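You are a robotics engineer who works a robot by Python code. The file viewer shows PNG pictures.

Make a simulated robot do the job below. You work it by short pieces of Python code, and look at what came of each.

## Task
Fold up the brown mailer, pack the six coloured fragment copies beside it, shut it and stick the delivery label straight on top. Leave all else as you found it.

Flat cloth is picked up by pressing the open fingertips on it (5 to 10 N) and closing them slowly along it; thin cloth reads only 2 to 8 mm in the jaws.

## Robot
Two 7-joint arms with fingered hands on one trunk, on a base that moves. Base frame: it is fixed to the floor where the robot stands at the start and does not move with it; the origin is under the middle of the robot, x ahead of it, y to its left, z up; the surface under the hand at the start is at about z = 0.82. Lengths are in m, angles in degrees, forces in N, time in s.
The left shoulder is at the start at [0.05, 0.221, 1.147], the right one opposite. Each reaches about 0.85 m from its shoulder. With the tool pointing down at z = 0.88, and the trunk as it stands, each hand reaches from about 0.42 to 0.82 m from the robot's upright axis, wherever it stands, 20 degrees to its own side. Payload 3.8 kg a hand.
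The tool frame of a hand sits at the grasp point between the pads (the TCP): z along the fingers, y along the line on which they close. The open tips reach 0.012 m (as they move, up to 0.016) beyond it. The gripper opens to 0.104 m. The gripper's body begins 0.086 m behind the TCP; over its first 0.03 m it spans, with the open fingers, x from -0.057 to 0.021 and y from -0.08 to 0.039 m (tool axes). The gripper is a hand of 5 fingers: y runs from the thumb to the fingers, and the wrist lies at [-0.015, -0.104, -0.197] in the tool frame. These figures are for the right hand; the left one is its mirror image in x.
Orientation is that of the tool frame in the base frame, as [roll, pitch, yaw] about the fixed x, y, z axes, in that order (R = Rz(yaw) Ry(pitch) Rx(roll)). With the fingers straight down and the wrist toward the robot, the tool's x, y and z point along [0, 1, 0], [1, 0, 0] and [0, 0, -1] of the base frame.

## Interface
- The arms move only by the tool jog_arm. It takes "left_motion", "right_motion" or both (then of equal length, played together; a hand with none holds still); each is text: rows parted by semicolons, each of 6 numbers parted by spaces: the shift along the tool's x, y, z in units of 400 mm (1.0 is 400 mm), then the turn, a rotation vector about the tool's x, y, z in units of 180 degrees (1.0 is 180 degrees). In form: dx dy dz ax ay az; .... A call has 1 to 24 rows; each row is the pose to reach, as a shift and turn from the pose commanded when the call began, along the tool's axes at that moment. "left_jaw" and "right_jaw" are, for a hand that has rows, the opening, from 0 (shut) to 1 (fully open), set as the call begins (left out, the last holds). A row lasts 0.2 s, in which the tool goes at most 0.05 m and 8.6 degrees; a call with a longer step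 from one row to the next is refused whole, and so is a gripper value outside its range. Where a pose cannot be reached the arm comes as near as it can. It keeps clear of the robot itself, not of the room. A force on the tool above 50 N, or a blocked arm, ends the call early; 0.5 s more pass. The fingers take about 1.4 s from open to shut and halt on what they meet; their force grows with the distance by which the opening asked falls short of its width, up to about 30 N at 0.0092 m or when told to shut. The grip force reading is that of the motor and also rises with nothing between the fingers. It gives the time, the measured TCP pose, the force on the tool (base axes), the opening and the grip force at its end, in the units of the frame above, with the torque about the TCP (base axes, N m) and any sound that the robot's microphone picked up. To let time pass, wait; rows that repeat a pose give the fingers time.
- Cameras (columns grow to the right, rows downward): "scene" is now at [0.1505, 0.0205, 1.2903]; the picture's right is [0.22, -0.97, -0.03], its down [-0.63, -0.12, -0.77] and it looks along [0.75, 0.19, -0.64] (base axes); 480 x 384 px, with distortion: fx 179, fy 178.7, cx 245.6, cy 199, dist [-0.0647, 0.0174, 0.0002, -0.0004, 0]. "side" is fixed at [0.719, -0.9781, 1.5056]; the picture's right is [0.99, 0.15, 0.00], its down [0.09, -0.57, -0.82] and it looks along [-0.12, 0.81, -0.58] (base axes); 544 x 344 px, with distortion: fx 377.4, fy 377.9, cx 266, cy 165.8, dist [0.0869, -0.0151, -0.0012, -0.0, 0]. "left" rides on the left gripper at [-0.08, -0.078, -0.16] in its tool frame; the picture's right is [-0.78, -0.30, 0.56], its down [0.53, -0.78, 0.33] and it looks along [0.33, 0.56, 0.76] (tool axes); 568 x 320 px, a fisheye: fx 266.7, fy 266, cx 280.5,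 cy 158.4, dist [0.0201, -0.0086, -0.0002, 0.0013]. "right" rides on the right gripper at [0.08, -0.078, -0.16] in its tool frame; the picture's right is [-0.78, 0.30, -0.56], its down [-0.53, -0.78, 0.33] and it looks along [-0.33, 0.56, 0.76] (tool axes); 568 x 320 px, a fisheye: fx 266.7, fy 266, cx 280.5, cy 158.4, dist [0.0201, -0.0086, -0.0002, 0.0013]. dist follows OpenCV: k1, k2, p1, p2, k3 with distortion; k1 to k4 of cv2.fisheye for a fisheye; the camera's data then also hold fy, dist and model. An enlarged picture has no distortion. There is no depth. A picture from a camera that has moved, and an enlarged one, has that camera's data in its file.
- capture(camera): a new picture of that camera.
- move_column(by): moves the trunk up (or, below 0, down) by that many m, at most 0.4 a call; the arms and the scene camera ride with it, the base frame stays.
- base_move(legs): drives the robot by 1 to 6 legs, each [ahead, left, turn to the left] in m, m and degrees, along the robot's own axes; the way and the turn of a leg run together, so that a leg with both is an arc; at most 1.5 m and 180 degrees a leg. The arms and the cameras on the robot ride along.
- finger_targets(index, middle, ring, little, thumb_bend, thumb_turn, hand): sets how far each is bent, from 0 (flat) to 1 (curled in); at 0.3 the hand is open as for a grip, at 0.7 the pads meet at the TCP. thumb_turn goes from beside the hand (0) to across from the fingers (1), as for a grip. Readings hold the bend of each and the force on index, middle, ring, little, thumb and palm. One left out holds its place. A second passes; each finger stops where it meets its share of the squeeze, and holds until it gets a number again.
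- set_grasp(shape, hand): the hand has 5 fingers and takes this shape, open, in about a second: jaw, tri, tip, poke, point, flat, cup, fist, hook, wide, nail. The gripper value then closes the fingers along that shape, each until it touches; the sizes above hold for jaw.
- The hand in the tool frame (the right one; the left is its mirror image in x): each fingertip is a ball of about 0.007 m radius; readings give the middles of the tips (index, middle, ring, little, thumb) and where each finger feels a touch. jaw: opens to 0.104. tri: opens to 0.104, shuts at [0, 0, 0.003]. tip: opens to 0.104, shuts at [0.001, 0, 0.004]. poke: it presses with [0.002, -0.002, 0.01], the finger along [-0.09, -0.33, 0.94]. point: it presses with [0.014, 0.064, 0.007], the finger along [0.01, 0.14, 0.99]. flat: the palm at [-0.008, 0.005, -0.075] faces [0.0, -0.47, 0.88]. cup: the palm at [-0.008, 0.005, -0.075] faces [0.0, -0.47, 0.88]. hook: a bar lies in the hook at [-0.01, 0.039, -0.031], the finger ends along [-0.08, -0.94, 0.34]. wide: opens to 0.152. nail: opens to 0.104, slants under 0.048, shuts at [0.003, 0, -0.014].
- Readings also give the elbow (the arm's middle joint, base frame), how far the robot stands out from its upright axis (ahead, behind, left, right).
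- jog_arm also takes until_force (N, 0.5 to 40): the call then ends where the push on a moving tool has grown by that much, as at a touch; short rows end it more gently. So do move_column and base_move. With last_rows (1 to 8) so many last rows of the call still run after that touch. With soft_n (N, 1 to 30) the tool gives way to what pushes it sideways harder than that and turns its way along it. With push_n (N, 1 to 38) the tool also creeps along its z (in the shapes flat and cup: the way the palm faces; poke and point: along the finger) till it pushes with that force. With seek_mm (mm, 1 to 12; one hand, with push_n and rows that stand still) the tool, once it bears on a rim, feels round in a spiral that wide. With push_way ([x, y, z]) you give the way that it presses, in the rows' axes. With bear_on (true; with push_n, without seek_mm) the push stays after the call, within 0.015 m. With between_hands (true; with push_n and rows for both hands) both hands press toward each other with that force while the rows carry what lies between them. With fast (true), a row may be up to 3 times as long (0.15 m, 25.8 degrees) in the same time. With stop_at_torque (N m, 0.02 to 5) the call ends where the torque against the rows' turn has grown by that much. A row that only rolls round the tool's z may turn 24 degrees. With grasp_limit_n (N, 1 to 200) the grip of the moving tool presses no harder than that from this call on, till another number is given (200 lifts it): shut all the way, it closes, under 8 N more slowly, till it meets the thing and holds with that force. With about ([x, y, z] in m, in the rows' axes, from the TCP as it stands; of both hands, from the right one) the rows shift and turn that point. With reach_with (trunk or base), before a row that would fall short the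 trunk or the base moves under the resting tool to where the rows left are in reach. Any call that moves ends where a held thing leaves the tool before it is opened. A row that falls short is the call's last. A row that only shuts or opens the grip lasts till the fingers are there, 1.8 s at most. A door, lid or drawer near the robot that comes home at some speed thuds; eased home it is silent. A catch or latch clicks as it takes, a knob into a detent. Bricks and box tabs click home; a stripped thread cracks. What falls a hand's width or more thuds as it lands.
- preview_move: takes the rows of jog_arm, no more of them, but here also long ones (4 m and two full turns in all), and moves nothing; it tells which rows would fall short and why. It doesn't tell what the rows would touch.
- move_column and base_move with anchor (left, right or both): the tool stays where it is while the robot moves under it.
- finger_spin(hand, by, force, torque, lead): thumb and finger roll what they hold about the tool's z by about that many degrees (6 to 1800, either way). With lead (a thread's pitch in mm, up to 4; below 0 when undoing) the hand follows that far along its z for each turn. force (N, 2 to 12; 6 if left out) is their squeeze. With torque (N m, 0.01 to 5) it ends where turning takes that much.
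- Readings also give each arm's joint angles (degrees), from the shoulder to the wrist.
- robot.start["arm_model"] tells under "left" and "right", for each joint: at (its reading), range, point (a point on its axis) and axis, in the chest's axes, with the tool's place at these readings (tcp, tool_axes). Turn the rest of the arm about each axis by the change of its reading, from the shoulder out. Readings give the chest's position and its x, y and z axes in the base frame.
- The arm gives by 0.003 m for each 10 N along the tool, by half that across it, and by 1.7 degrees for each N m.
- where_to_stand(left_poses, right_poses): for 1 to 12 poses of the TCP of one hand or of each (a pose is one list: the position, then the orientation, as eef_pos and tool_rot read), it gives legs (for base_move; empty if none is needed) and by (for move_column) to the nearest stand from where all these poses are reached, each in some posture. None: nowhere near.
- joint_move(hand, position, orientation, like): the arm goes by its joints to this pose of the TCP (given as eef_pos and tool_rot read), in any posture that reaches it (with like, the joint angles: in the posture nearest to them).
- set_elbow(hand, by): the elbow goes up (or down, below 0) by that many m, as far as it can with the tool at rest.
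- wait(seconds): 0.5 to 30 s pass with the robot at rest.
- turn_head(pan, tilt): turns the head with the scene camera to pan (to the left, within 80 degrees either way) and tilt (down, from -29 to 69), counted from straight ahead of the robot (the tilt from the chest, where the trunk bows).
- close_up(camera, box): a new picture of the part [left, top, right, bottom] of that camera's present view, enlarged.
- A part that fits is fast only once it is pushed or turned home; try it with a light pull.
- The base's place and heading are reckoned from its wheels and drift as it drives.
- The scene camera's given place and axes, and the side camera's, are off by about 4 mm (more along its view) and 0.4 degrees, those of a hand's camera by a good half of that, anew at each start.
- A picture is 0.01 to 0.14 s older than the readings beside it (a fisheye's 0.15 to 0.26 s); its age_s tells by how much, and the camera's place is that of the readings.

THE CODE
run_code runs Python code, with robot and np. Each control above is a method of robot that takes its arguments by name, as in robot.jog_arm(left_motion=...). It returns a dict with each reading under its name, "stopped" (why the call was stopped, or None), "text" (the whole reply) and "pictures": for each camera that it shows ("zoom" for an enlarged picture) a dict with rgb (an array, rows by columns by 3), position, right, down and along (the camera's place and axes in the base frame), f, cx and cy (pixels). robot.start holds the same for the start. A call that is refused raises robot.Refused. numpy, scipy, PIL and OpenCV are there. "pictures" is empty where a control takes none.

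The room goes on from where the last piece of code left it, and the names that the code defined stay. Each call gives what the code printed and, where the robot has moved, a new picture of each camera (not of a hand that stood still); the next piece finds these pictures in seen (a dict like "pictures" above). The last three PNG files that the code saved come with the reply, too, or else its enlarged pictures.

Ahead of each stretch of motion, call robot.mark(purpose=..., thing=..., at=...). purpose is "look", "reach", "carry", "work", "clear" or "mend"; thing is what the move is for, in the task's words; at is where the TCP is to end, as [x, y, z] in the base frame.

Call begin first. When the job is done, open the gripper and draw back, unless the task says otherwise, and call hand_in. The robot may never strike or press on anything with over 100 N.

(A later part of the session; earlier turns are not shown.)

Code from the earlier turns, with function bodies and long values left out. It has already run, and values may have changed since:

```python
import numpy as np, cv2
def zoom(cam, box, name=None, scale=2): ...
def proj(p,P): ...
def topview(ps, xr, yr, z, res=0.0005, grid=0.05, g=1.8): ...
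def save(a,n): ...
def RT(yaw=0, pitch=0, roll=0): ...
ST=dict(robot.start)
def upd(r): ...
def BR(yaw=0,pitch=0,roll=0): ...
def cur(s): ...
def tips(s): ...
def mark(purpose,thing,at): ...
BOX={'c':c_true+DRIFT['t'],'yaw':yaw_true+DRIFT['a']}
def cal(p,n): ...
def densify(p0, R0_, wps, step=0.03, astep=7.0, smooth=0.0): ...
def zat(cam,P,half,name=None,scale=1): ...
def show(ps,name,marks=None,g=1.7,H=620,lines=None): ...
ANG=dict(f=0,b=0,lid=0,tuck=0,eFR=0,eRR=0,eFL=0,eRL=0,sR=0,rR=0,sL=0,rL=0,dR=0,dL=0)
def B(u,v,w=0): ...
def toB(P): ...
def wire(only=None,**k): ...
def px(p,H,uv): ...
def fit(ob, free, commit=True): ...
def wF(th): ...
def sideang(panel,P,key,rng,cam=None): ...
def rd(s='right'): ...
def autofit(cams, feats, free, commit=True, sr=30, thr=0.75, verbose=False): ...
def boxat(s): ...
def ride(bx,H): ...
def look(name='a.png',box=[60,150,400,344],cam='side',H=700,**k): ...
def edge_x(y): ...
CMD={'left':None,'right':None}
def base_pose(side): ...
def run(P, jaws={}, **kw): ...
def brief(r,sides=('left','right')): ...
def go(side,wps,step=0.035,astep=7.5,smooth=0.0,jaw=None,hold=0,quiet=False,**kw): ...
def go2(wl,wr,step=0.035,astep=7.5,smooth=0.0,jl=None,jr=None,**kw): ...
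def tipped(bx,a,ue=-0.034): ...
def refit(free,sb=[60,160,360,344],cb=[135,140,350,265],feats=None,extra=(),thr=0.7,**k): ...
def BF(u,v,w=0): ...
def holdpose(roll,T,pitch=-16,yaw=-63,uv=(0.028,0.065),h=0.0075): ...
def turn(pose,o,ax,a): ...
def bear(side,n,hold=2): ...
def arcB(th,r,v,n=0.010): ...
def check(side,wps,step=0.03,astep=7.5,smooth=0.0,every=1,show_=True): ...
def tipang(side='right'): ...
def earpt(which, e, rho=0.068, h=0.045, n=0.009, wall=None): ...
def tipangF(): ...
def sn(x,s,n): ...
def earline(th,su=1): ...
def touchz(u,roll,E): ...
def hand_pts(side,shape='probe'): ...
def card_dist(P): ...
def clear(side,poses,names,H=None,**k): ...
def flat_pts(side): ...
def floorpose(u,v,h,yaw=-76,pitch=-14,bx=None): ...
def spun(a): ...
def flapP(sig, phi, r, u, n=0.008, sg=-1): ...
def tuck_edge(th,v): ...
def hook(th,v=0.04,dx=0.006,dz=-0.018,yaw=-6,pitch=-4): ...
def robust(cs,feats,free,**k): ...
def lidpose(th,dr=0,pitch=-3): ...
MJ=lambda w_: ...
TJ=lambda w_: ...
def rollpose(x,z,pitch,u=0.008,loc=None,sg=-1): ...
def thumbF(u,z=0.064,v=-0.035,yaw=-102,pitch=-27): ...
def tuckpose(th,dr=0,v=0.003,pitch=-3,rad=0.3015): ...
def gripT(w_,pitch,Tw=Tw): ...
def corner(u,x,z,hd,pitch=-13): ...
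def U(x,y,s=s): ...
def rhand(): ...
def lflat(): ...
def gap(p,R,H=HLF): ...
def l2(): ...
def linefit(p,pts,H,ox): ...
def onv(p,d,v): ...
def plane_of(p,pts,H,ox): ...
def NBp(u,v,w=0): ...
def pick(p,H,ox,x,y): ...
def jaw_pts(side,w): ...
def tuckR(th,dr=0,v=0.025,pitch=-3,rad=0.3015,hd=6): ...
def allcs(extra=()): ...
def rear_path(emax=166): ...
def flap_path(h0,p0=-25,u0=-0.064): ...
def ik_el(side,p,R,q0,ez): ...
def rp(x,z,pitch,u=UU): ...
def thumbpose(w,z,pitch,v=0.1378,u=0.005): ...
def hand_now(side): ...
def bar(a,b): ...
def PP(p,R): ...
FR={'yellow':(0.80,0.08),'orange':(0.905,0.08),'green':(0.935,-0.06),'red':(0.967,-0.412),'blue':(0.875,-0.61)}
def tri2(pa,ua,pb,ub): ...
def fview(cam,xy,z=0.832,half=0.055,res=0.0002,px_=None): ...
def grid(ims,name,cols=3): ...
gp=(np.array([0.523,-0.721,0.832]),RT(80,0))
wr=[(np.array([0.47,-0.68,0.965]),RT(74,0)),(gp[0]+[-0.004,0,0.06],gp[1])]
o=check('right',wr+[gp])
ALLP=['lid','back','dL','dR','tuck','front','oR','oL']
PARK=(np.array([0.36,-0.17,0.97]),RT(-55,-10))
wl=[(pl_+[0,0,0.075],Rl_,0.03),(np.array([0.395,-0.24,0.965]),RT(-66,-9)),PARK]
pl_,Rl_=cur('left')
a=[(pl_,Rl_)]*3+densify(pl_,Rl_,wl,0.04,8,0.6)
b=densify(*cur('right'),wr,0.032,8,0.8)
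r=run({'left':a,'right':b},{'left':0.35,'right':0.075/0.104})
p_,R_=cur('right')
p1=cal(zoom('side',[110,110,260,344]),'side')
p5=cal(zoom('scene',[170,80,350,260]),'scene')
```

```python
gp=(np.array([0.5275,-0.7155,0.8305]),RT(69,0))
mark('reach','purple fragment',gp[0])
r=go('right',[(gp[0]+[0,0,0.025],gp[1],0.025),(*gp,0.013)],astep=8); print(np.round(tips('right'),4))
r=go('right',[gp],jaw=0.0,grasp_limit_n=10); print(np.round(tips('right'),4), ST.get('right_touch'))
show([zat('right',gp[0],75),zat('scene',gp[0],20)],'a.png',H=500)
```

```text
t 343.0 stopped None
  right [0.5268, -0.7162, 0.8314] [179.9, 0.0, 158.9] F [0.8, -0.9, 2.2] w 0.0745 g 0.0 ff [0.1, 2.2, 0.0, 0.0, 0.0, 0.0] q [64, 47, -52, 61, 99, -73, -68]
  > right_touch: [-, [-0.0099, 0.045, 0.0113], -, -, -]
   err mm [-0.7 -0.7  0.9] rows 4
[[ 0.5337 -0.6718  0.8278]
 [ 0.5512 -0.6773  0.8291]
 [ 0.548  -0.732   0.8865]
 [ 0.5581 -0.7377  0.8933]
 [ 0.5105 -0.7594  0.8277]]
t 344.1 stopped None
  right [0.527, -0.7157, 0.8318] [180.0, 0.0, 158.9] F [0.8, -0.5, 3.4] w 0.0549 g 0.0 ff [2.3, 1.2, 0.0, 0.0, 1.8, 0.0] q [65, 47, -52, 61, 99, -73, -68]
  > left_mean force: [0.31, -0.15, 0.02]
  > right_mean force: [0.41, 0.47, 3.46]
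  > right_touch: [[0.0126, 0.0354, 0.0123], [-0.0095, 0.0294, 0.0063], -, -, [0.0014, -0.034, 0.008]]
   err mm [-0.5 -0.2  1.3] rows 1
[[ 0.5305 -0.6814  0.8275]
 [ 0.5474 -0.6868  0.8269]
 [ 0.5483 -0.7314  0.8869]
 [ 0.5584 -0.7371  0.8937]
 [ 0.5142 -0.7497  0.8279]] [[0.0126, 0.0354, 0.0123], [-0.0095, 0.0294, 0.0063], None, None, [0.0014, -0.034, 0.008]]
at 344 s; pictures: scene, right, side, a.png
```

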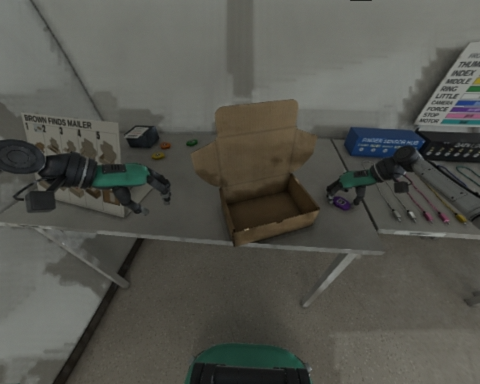

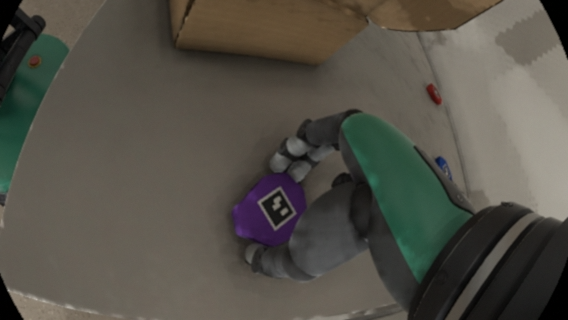

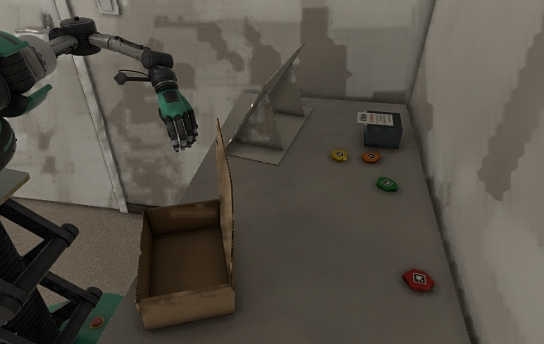

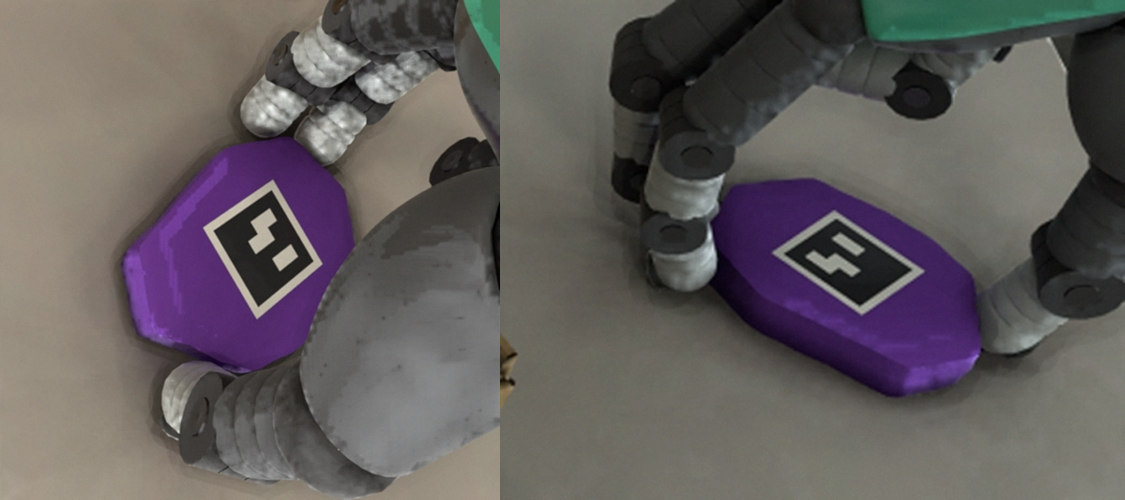

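```python
dst=(B(0.015,-0.046,0.0105),BR(68,0))
wp=[(gp[0]+[0,0,0.02],gp[1],0.012),(gp[0]+[-0.012,0.01,0.085],RT(73,0)),(B(-0.005,-0.17,0.128),BR(62,0)),(B(0.008,-0.055,0.125),BR(68,0)),(dst[0]+[0,0,0.03],dst[1]),(*dst,0.012)]
clear('right',densify(*gp,wp,0.04,8,0.7),ALLP,H=np.vstack([jaw_pts('right',0.055)[[0,1,4,5,8,9,10,11,12,13,14,15]],[(-0.03,0.02,-0.04,.01),(-0.046,0.012,-0.05,.01)]]))
r=go('right',[gp],hold=1)
if ST['right_grasp_force']>6:
    mark('carry','purple fragment',dst[0])
    r=go('right',wp,step=0.04,astep=8,smooth=0.7); print(np.round(toB(tips('right')),3))
show([zat('right',cur('right')[0],110),zat('side',B(0,-0.03,0.03),60)],'b.png',H=560,g=2.0)
```

```text
tip [-0.01  -0.243  0.016] box 0.098(3) card 0.678(3) table 0.010(0)
  tip [-0.012 -0.24   0.036] box 0.095(3) card 0.673(3) table 0.030(0)
  tip [-0.017 -0.231  0.07 ] box 0.090(3) card 0.662(3) table 0.064(0)
  tip [-0.015 -0.21   0.095] box 0.074(0) card 0.638(3) table 0.089(0)
  tip [-0.005 -0.176  0.109] box 0.046(0) card 0.601(3) table 0.103(0)
  tip [ 0.003 -0.141  0.12 ] box 0.027(7) card 0.564(3) table 0.114(0)
  tip [ 0.009 -0.103  0.123] box 0.029(7) card 0.528(3) table 0.117(0)
  tip [ 0.012 -0.065  0.122] box 0.031(7) card 0.492(3) table 0.116(0)
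  tip [ 0.015 -0.032  0.116] box 0.026(7) card 0.461(3) table 0.110(0)
  tip [ 0.018 -0.017  0.089] box 0.021(7) card 0.449(3) table 0.083(0)
  tip [ 0.021 -0.014  0.053] box 0.016(7) card 0.449(3) table 0.047(0)
  tip [ 0.022 -0.012  0.03 ] box 0.014(7) card 0.449(3) table 0.024(0)
  tip [ 0.022 -0.012  0.018] box 0.013(7) card 0.451(3) table 0.012(0)
  tip [ 0.022 -0.012  0.006] box 0.013(7) card 0.453(3) table 0.000(0)
t 345.0 stopped None
  right [0.5283, -0.7156, 0.8325] [180.0, 0.0, 158.9] F [0.2, -0.1, 4.6] w 0.0498 g 9.6 ff [5.6, 5.6, 0.0, 0.1, 9.2, 0.0] q [65, 47, -52, 61, 99, -73, -68]
  > left_mean force: [-0.04, 0.24, 0.25]
  > right_mean force: [0.33, 0.77, 4.06]
  > right_touch: [[0.0088, 0.0268, 0.0064], [-0.0082, 0.028, 0.0056], -, -, [0.0014, -0.0291, 0.004]]
   err mm [ 0.8 -0.1  2. ] rows 2
t 348.2 stopped None
  right [0.4945, -0.4883, 0.8349] [179.9, 0.3, 176.9] F [-0.6, 0.0, 8.0] w 0.0485 g 9.8 ff [5.3, 8.9, 0.0, 0.0, 13.2, 0.0] q [68, 31, -61, 73, 92, -71, -57]
  > right_touch: [[0.0095, 0.0265, 0.0067], [-0.0085, 0.0287, 0.0056], -, -, [0.0012, -0.0307, 0.0054]]
   err mm [ 0.8 -1.2  2.2] rows 14
[[ 0.018 -0.018  0.009]
 [ 0.036 -0.02   0.008]
 [ 0.036 -0.061  0.078]
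 [ 0.048 -0.066  0.085]
 [ 0.002 -0.079  0.01 ]]
at 348 s; pictures: scene, right, side, b.png
```

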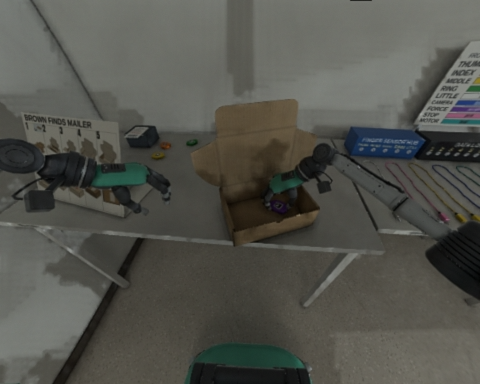

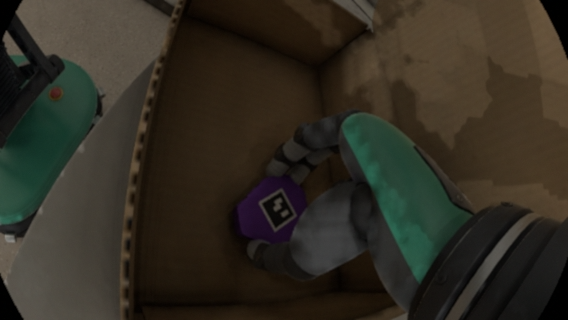

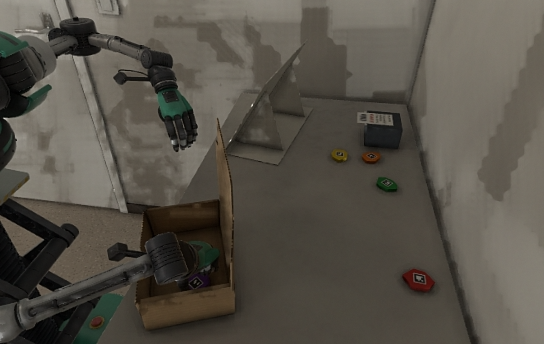

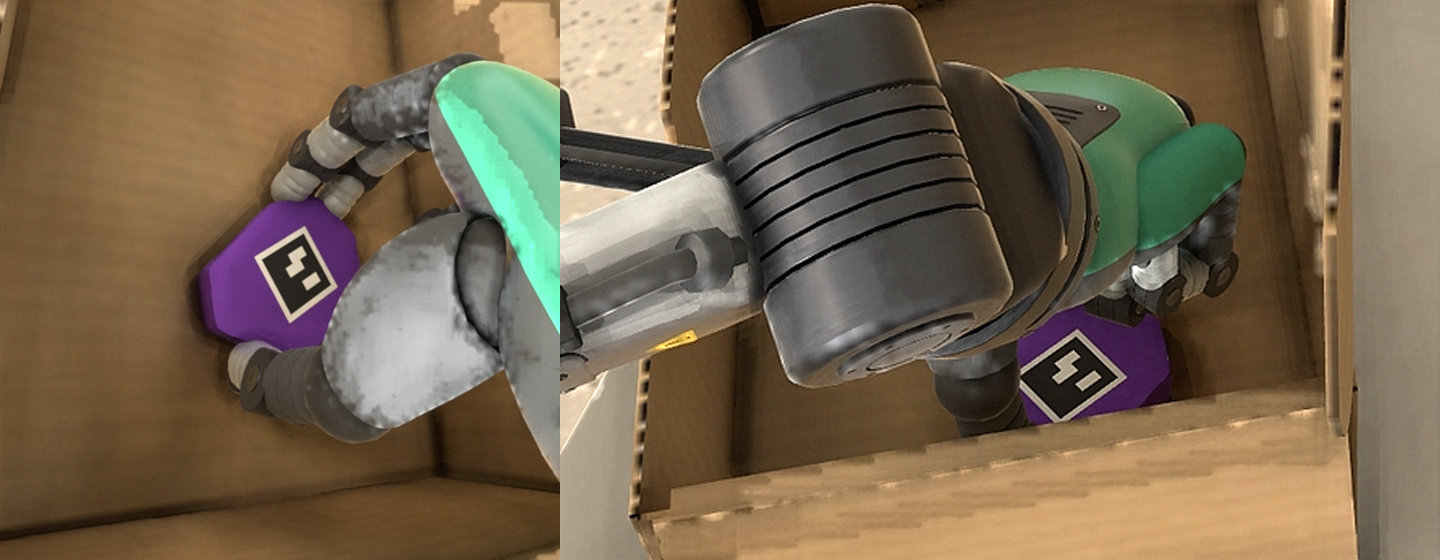

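```python
HT=np.vstack([jaw_pts('right',0.064)[[0,1,4,5,8,9,10,11,12,13,14,15]],[(-0.03,0.02,-0.04,.01),(-0.046,0.012,-0.05,.01)]])
p_,R_=cur('right'); CMD['right']=dst
wg=(B(-0.012,-0.126,0.042),BR(88,-2))
wp=[(B(0.012,-0.048,0.06),BR(70,0),0.03),(B(0.002,-0.06,0.112),BR(76,0)),(B(-0.012,-0.122,0.112),BR(86,-2)),(B(-0.012,-0.126,0.085),wg[1]),wg]
poses=[(p_,R_)]*3+densify(p_,R_,wp,0.035,8,0.6)
clear('right',poses[3:],ALLP,H=HT)
fin=(np.array([0.449,-0.623,wg[0][2]+0.001]),RT(-6,-2))
o=check('right',wp+[fin]); print(np.round(o[-1][0]))
```

```text
tip [ 0.022 -0.009  0.038] box 0.016(7) card 0.448(3) table 0.032(0)
  tip [ 0.016 -0.012  0.07 ] box 0.022(7) card 0.450(3) table 0.064(0)
  tip [ 0.007 -0.022  0.099] box 0.027(2) card 0.460(3) table 0.093(0)
  tip [-0.004 -0.049  0.109] box 0.019(2) card 0.489(3) table 0.103(1)
  tip [-0.014 -0.078  0.103] box 0.026(2) card 0.520(3) table 0.096(2)
  tip [-0.017 -0.086  0.074] box 0.028(2) card 0.531(3) table 0.067(2)
  tip [-0.017 -0.087  0.039] box 0.006(13) card 0.535(3) table 0.033(2)
right 24 rows; max err 0.0 0.0 qmin [ 52.  32. -61.  60.  35. -94. -84.] qmax [ 77.  62. -54. 120. 104. -54.  61.]
  preview: every row is in reach | right fingertips at the last pose, as now bent (base frame): [[0.478, -0.618, 0.861], [0.481, -0.637, 0.861], [0.44, -0.648, 0.929], [0.437, -0.66, 0.935], [0.415, -0.621, 0.86]]
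[ 52.  59. -54. 120.  35. -75.  61.]
at 348 s; pictures: scene, side
```

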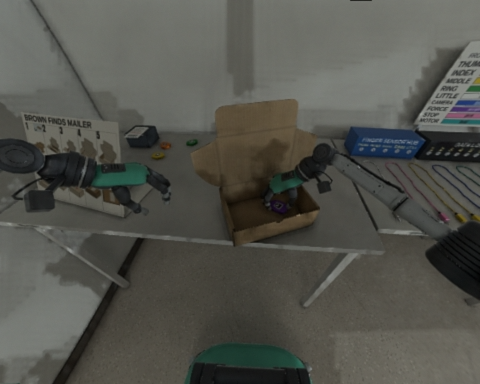

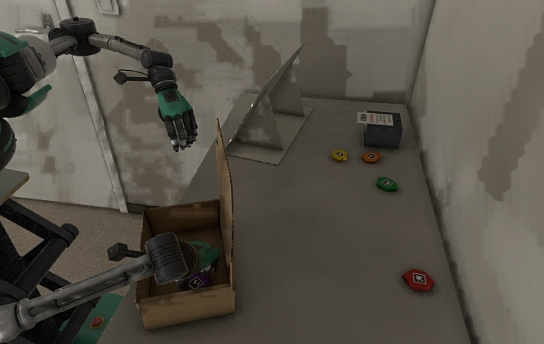

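```python
wg=(B(-0.022,-0.126,0.042),BR(88,-2))
wp=[(B(0.012,-0.048,0.06),BR(70,0),0.03),(B(0.0,-0.06,0.114),BR(76,0)),(B(-0.02,-0.122,0.114),BR(86,-2)),(B(-0.022,-0.126,0.085),wg[1]),wg]
poses=[(p_,R_)]*3+densify(p_,R_,wp,0.035,8,0.6)
mark('reach','right end wall of the mailer',wg[0])
r=run({'right':poses},{'right':0.066/0.104}); brief(r,('right',))
r=go('right',[wg],jaw=0.0,hold=4,grasp_limit_n=30)
if ST['right_grasp_force']>15:
    fin=(np.array([0.449,-0.613,wg[0][2]+0.001]),RT(-6,-2))
    mark('carry','mailer',fin[0])
    r=go('right',[(wg[0]+[-0.004,-0.004,0.002],BR(80,-2),0.004),((wg[0]+fin[0])/2+[0,0,0.001],RT(50,-2)),(fin[0]+[0.002,0.002,0.001],RT(2,-2)),fin],astep=7.0)
    BOX['yaw']=-90; BOX['c']=np.array([0.575,-0.635,0.8222])
p5=cal(zoom('scene',[230,70,420,270]),'scene'); pr=cal(zoom('right',[100,0,460,320]),'right')
show([p5,pr],'a.png',H=750,lines=wire())
```

```text
t 350.9 stopped None
  right [0.4848, -0.5715, 0.8717] [177.8, 1.6, -162.8] F [-2.1, 1.6, 18.2] w 0.066 g 0.2 ff [0.0, 0.0, 19.0, 0.1, 0.1, 0.0] q [72, 35, -58, 65, 103, -89, -84]
  > right_touch: [-, -, [-0.0268, 0.0039, -0.0338], -, -]
t 354.5 stopped None
  right [0.4849, -0.5726, 0.871] [178.1, 0.9, -162.8] F [-1.2, 2.0, 14.6] w 0.0031 g 30.3 ff [17.4, 14.8, 0.0, 0.0, 30.5, 0.1] q [72, 35, -58, 65, 103, -89, -83]
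  > left_mean force: [0.13, 0.0, 0.04]
  > right_mean force: [-0.84, 2.12, 17.41]
  > right_touch: [[0.0097, 0.0037, 0.0034], [-0.0106, 0.0041, 0.0037], -, -, [-0.0012, -0.0061, 0.0021]]
   err mm [-0.1  2.2  6.8] rows 5
t 358.2 stopped None
  right [0.4495, -0.6149, 0.8702] [177.1, 0.8, 84.7] F [0.7, -0.3, 13.5] w 0.0021 g 30.4 ff [11.1, 18.9, 11.0, 0.0, 33.9, 0.0] q [55, 59, -58, 120, 34, -76, 62]
  > right_touch: [[0.0068, -0.0017, 0.0029], [-0.0116, 0.0049, 0.0058], [-0.0293, 0.0051, -0.036], -, [-0.0024, -0.0095, 0.0021]]
   err mm [ 0.5 -1.9  5. ] rows 17
at 358 s; pictures: scene, right, side, a.png
```

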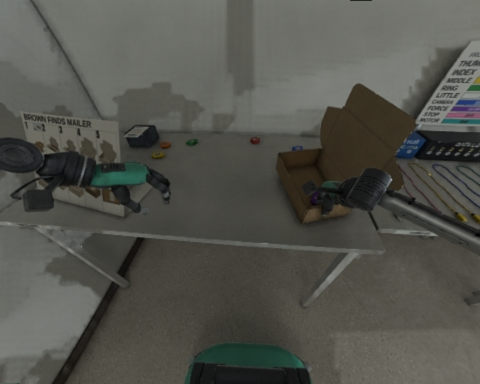

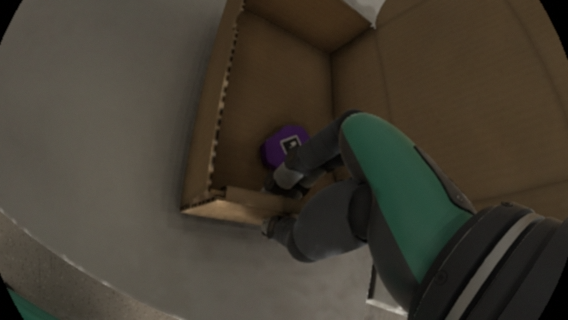

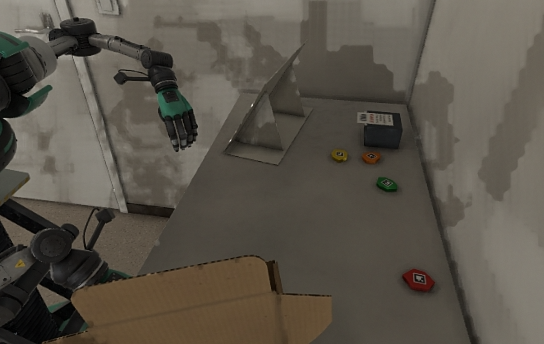

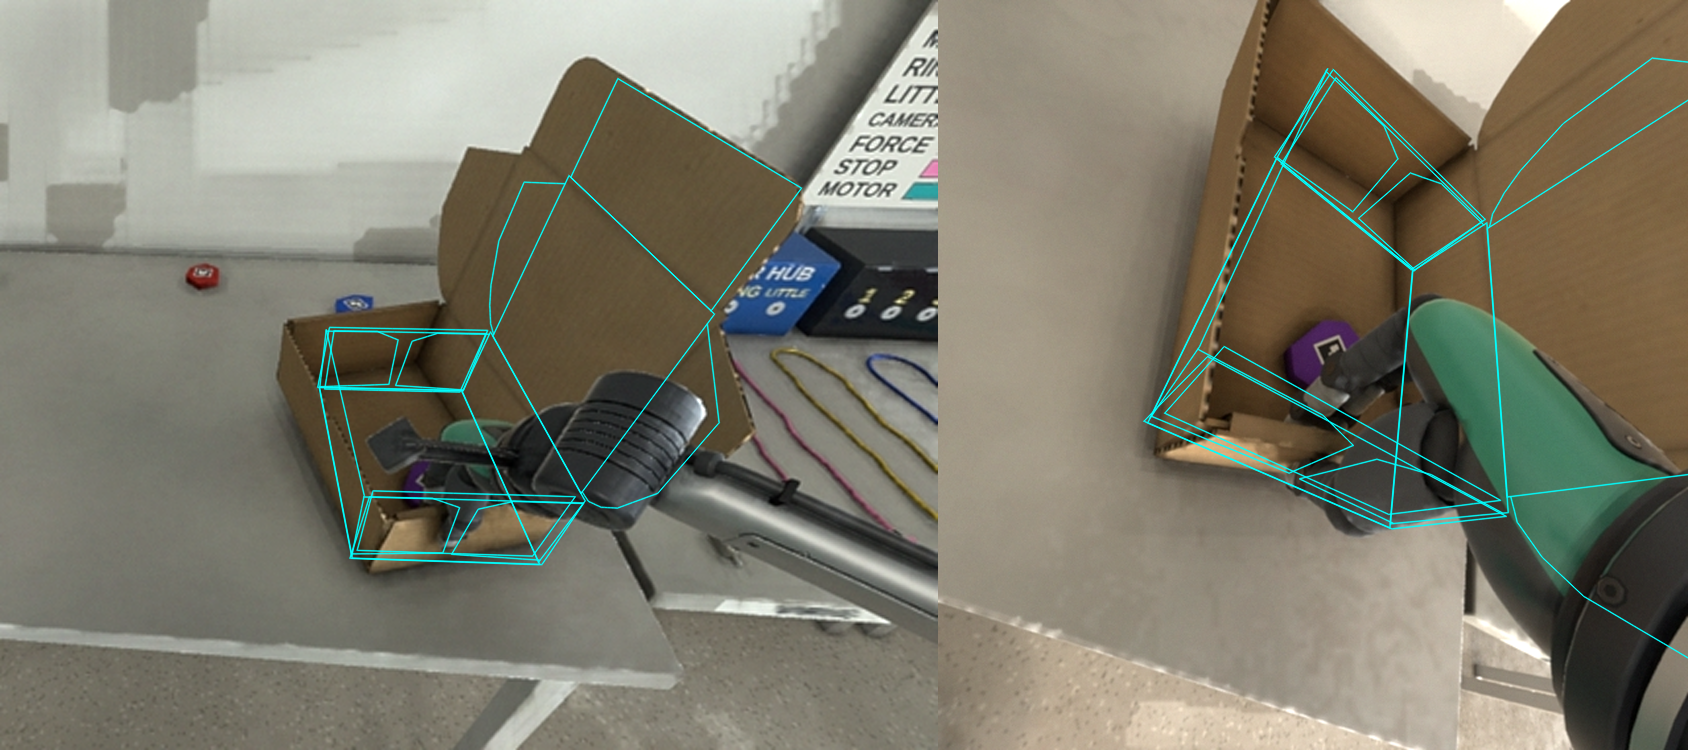

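```python
ob=[(p5,pick(p5,750,0,371,573),'base',(-0.085,-0.130,-0.002)),(p5,pick(p5,750,0,278,377),'base',(-0.085,0.128,-0.002)),(p5,pick(p5,750,0,467,148),'dL',(0.3003,0.1904)),(p5,pick(p5,750,0,525,147),'lid',(0.3322,0.1182)),
    (pr,pick(pr,750,938,1155,457),'base',(-0.085,-0.130,-0.002)),(pr,pick(pr,750,938,1395,203),'base',(0.083,0.121,0)),(pr,pick(pr,750,938,1474,146),'back',(0.166,0.120))]
fit(ob,['x','y','z','yaw','pitch','roll','b'])
show([p5,pr],'b.png',H=700,lines=wire())
print(np.round(toB(tips('right')),3))
```

```text
fit {'c': array([ 0.5812, -0.6124,  0.8347]), 'yaw': -74.05, 'pitch': 0.97, 'roll': 8.79} {'b': 88.9} res [2.7 1.1 4.  0.4 2.8 2.4 2.9]
[[-0.041 -0.116  0.05 ]
 [-0.023 -0.116  0.051]
 [-0.015 -0.126  0.123]
 [-0.005 -0.131  0.128]
 [-0.035 -0.134  0.052]]
at 358 s; pictures: b.png
```

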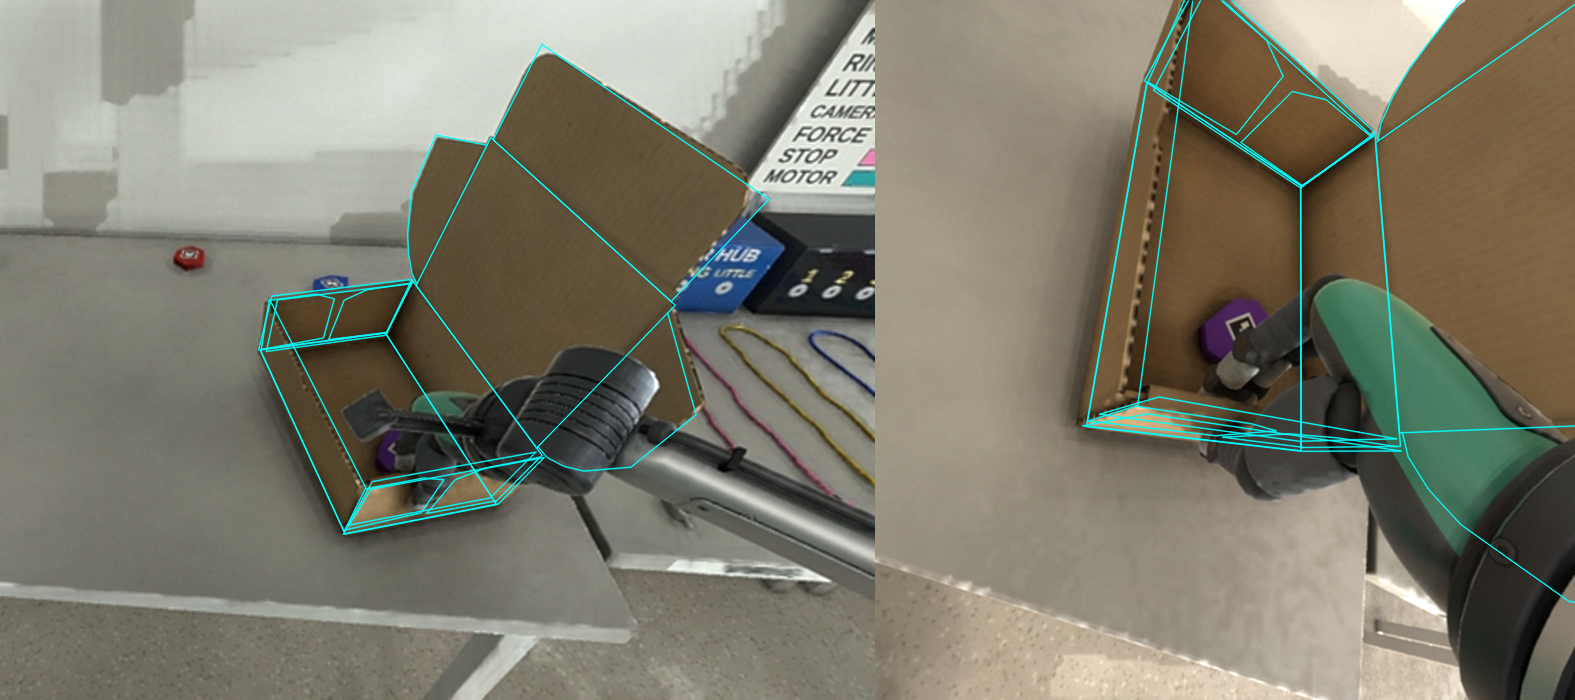

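```python
pc,Rc=CMD['right']
mark('carry','mailer',pc+[0,0,0.008])
r=go('right',[(pc+[0,-0.003,0.008],RT(-6,2))],step=0.003,hold=2)
p5=cal(zoom('scene',[230,70,420,270]),'scene'); pr=cal(zoom('right',[100,0,460,320]),'right')
BOX.update(c=np.array([0.578,-0.645,0.8222]),yaw=-90,pitch=0,roll=0); ANG['b']=87
show([p5,pr],'a.png',H=750,lines=wire())
```

```text
t 359.7 stopped None
  right [0.4485, -0.6175, 0.8719] [-178.4, 0.0, 84.1] F [-1.1, -0.2, -1.8] w 0.0012 g 29.8 ff [18.6, 6.1, 0.0, 0.0, 25.2, 0.0] q [57, 58, -56, 118, 40, -78, 60]
  > left_mean force: [0.28, 0.0, -0.07]
  > right_mean force: [-0.06, 0.24, -0.4]
  > right_touch: [[0.0097, 0.0054, 0.005], [-0.0081, -0.0029, 0.0011], -, -, [0.0075, -0.0061, 0.0028]]
   err mm [-0.5 -1.5 -1.3] rows 5
at 360 s; pictures: scene, right, side, a.png
```

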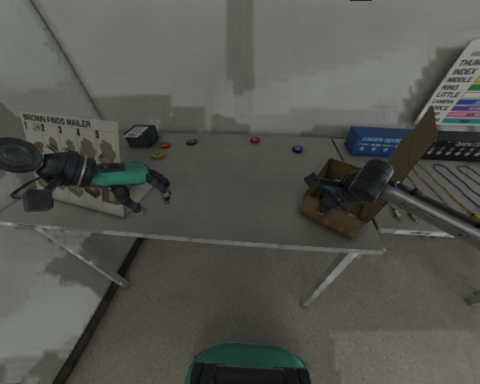

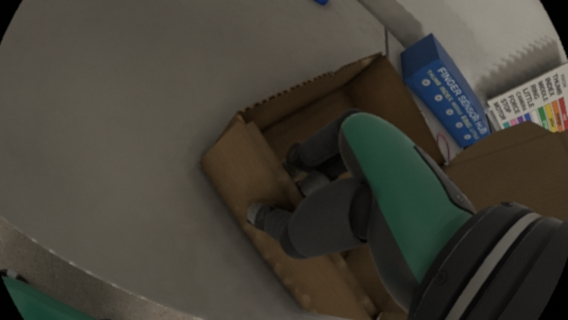

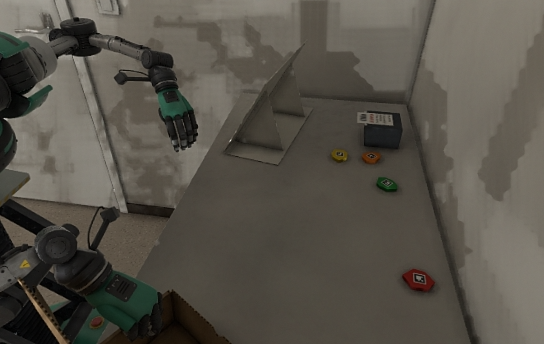

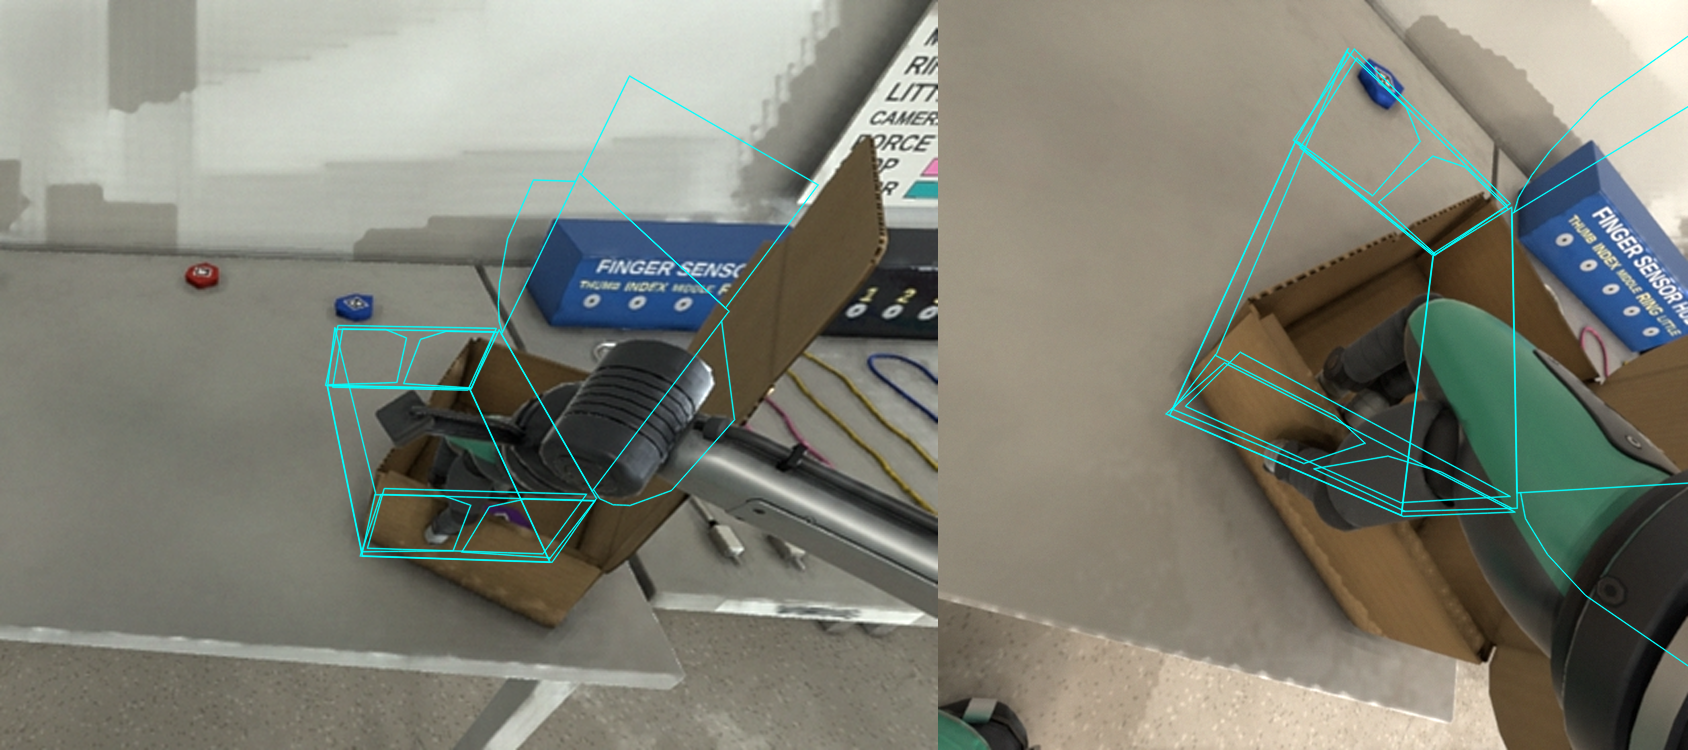

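```python
ob=[(p5,pick(p5,750,0,553,627),'base',(0.085,-0.130,-0.002)),(p5,pick(p5,750,0,474,339),'front',(-0.165,0.126)),(p5,pick(p5,750,0,376,474),'front',(-0.165,-0.126)),
    (pr,pick(pr,750,938,1203,385),'base',(-0.085,-0.130,-0.002)),(pr,pick(pr,750,938,1432,256),'base',(-0.083,0.121,0)),(pr,pick(pr,750,938,1486,194),'front',(-0.165,0.126)),(pr,pick(pr,750,938,1249,301),'front',(-0.165,-0.126)),(pr,pick(pr,750,938,1492,648),'back',(0.166,-0.120))]
BOX['yaw']=-125; BOX['c']=np.array([0.53,-0.71,0.8222])
fit(ob,['x','y','z','yaw','pitch','roll'])
print(np.round([B(u,v) for u in(-0.085,0.085) for v in (-0.13,0.13)],3)); print(np.round(toB(tips('right')),3), ST['right_fingertips'], ST['right_wrist_torque'], ST['right_elbow'])
show([p5,pr],'b.png',H=700,lines=wire())
pz=cal(zoom('scene',[320,140,440,250]),'scene'); pq=cal(zoom('right',[370,20,500,200]),'right')
show([pz,pq],'a.png',H=700,g=1.9)
```

```text
fit {'c': array([ 0.5368, -0.7143,  0.8251]), 'yaw': -124.9, 'pitch': -4.15, 'roll': 3.29} {} res [2.4 5.8 2.5 2.4 8.2 4.6 3.  2.3]
[[ 0.479 -0.571  0.811]
 [ 0.692 -0.719  0.826]
 [ 0.382 -0.71   0.824]
 [ 0.595 -0.858  0.839]]
[[-0.037 -0.121  0.051]
 [-0.017 -0.119  0.054]
 [ 0.003 -0.111  0.12 ]
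 [ 0.014 -0.106  0.123]
 [-0.028 -0.139  0.055]] [[0.0081, 0.0092, 0.0055], [-0.0108, 0.0013, 0.0007], [-0.0255, -0.0044, -0.0669], [-0.0371, -0.0056, -0.0707], [0.0089, -0.0109, 0.002]] [-0.02, -0.1, 0.02] [0.1299, -0.868, 1.0461]
at 360 s; pictures: b.png, a.png
```

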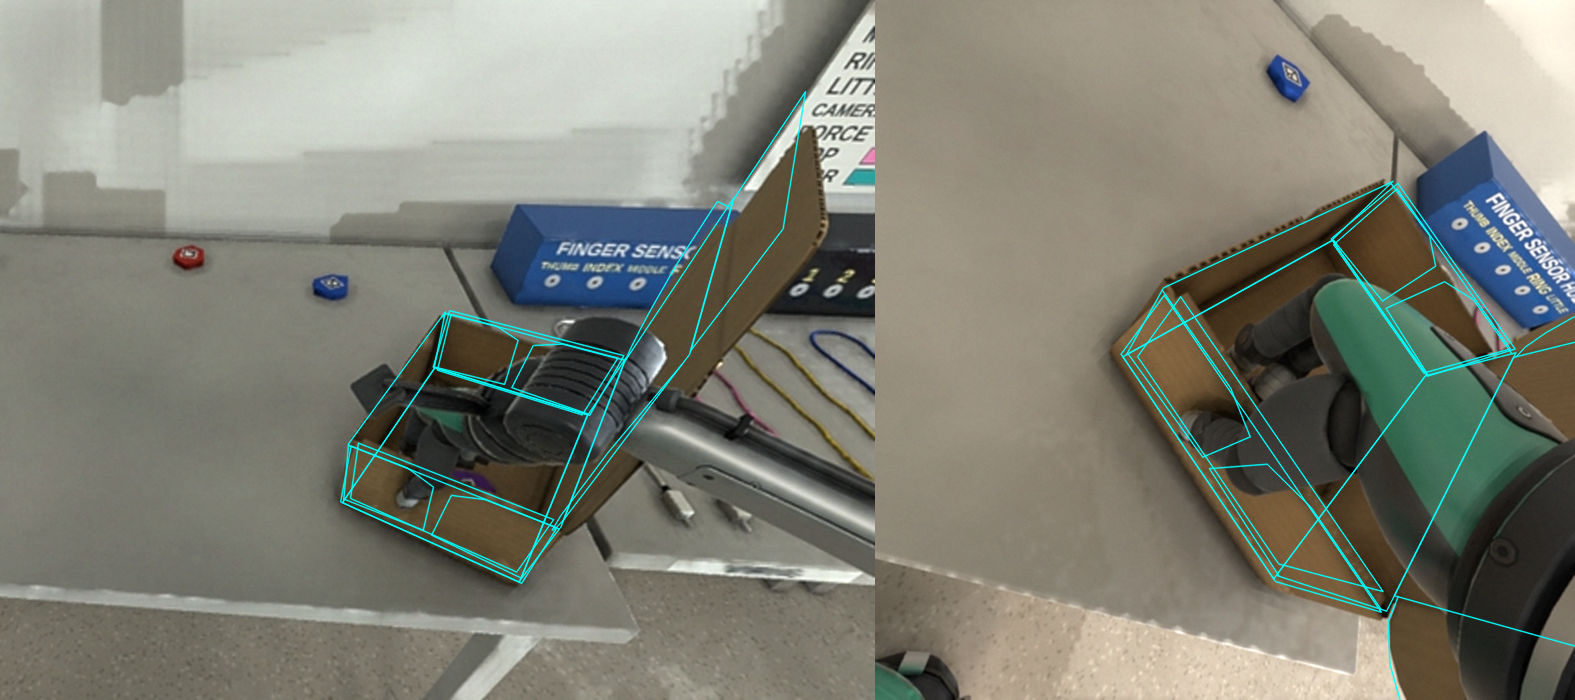

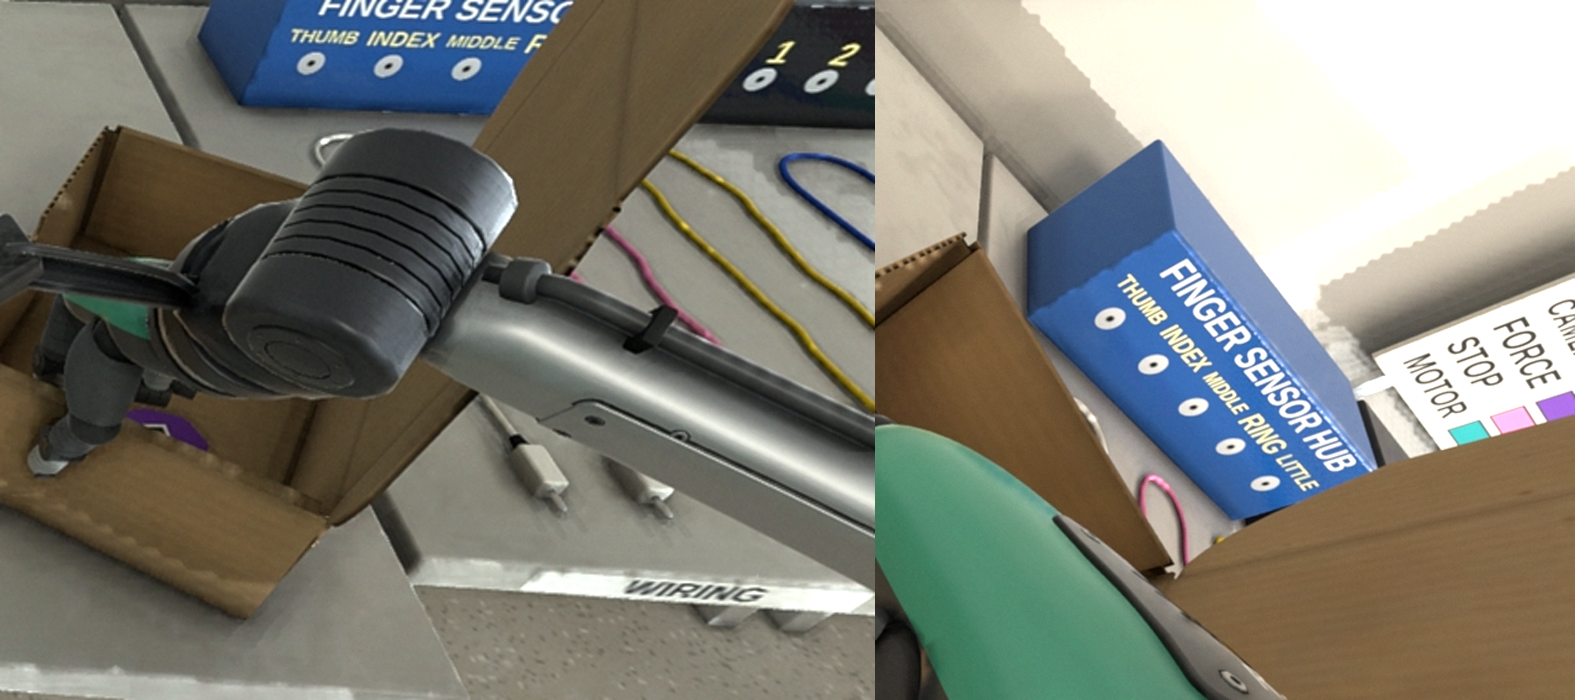

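```python
pc,Rc=CMD['right']; tg=(np.array([0.449,-0.603,pc[2]-0.001]),RT(29,3))
mark('mend','mailer',tg[0])
r=go('right',[tg],astep=4.5,hold=1)
p5=cal(zoom('scene',[230,70,440,270]),'scene'); pr=cal(zoom('right',[100,0,460,320]),'right')
BOX.update(c=np.array([0.575,-0.633,0.8222]),yaw=-90,pitch=0,roll=0); ANG['b']=87
show([p5,pr],'a.png',H=750,lines=wire())
```

```text
t 361.8 stopped None
  right [0.4498, -0.6035, 0.8709] [-177.2, 0.5, 118.9] F [-0.2, -0.3, 1.1] w 0.001 g 30.0 ff [13.1, 14.3, 2.4, 0.1, 28.5, 0.1] q [58, 61, -56, 112, 61, -62, 18]
  > right_touch: [[0.0087, 0.0012, 0.004], [-0.0089, 0.0034, 0.0035], [-0.0285, 0.0004, -0.042], -, [-0.0016, -0.0079, 0.0026]]
   err mm [ 0.8 -0.5 -1.3] rows 9
at 362 s; pictures: scene, right, side, a.png
```

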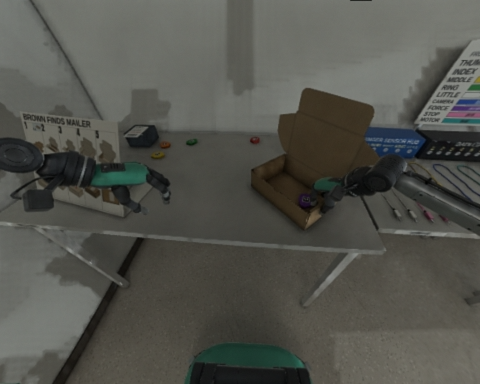

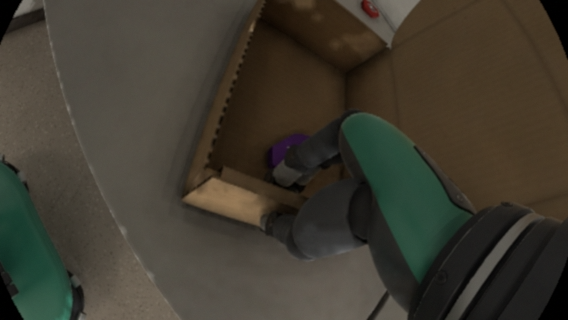

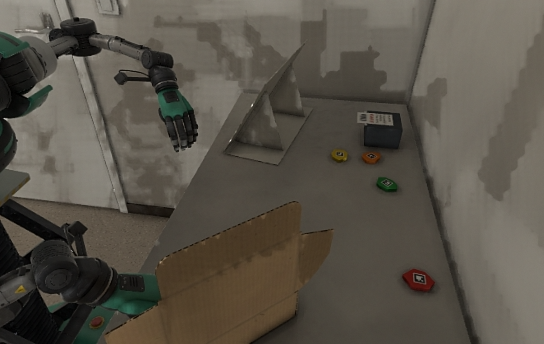

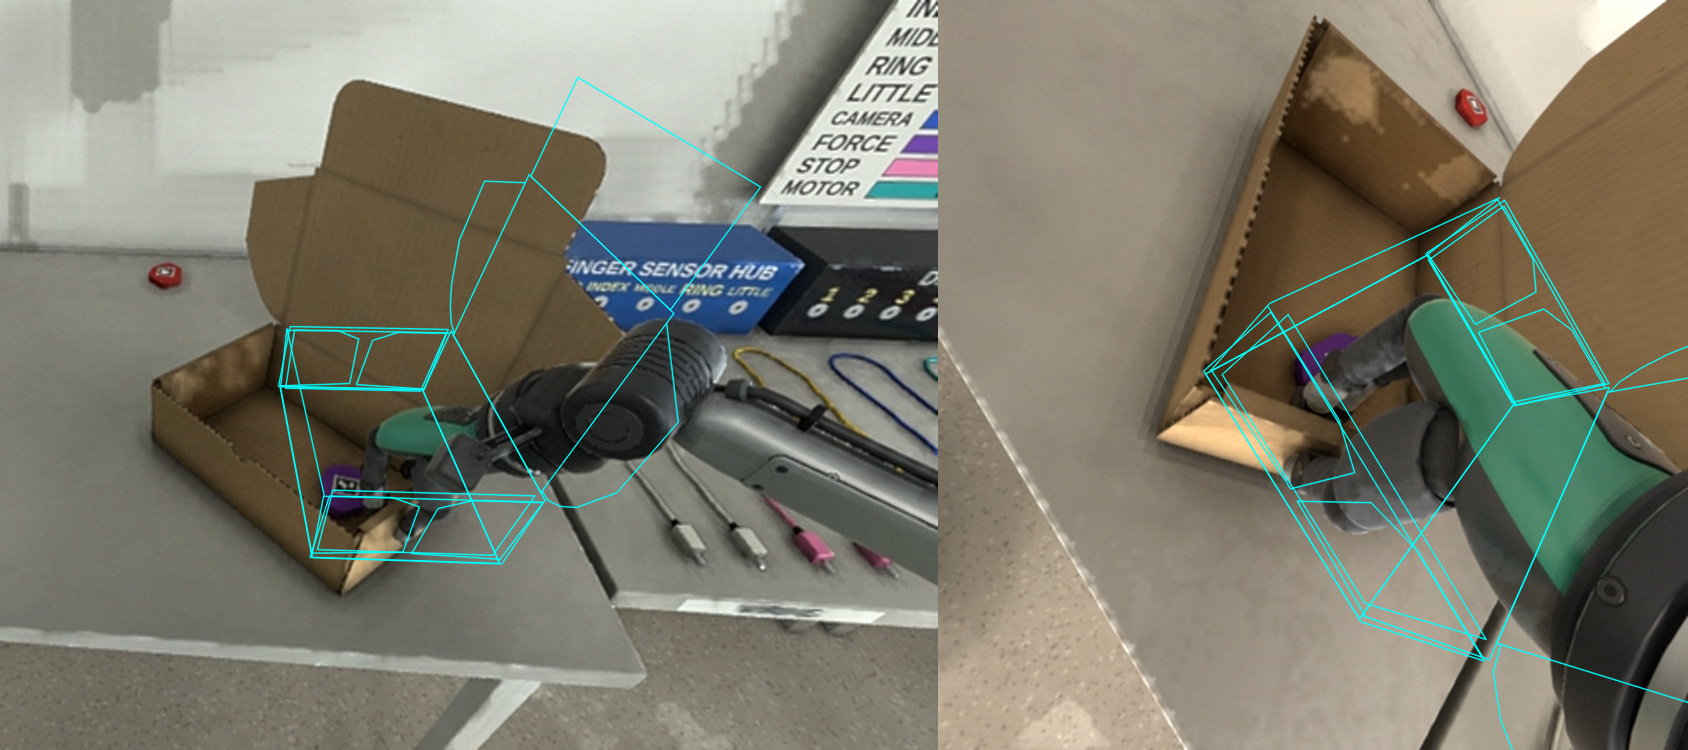

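```python
pc,Rc=CMD['right']; tg=(np.array([0.449,-0.603,pc[2]+0.001]),RT(-8,2))
mark('mend','mailer',tg[0])
poses=[(pc,Rc)]*2+densify(pc,Rc,[tg],0.01,4.0)
r=run({'right':poses},{'right':0.0055/0.104}); brief(r,('right',))
p5=cal(zoom('scene',[230,70,440,270]),'scene'); pr=cal(zoom('right',[100,0,460,320]),'right')
show([p5,pr],'a.png',H=750,lines=wire())
```

```text
t 364.7 stopped None
  right [0.4481, -0.6035, 0.8754] [-178.2, -0.2, 82.2] F [-0.1, -0.2, 4.9] w 0.0058 g 3.1 ff [0.3, 3.2, 5.8, 0.0, 3.8, 0.0] q [57, 55, -57, 118, 38, -82, 62]
  > right_touch: [-, [-0.0109, 0.0078, 0.0034], [-0.0299, 0.0084, -0.0344], -, [-0.0008, -0.009, 0.0034]]
at 365 s; pictures: scene, right, side, a.png
```

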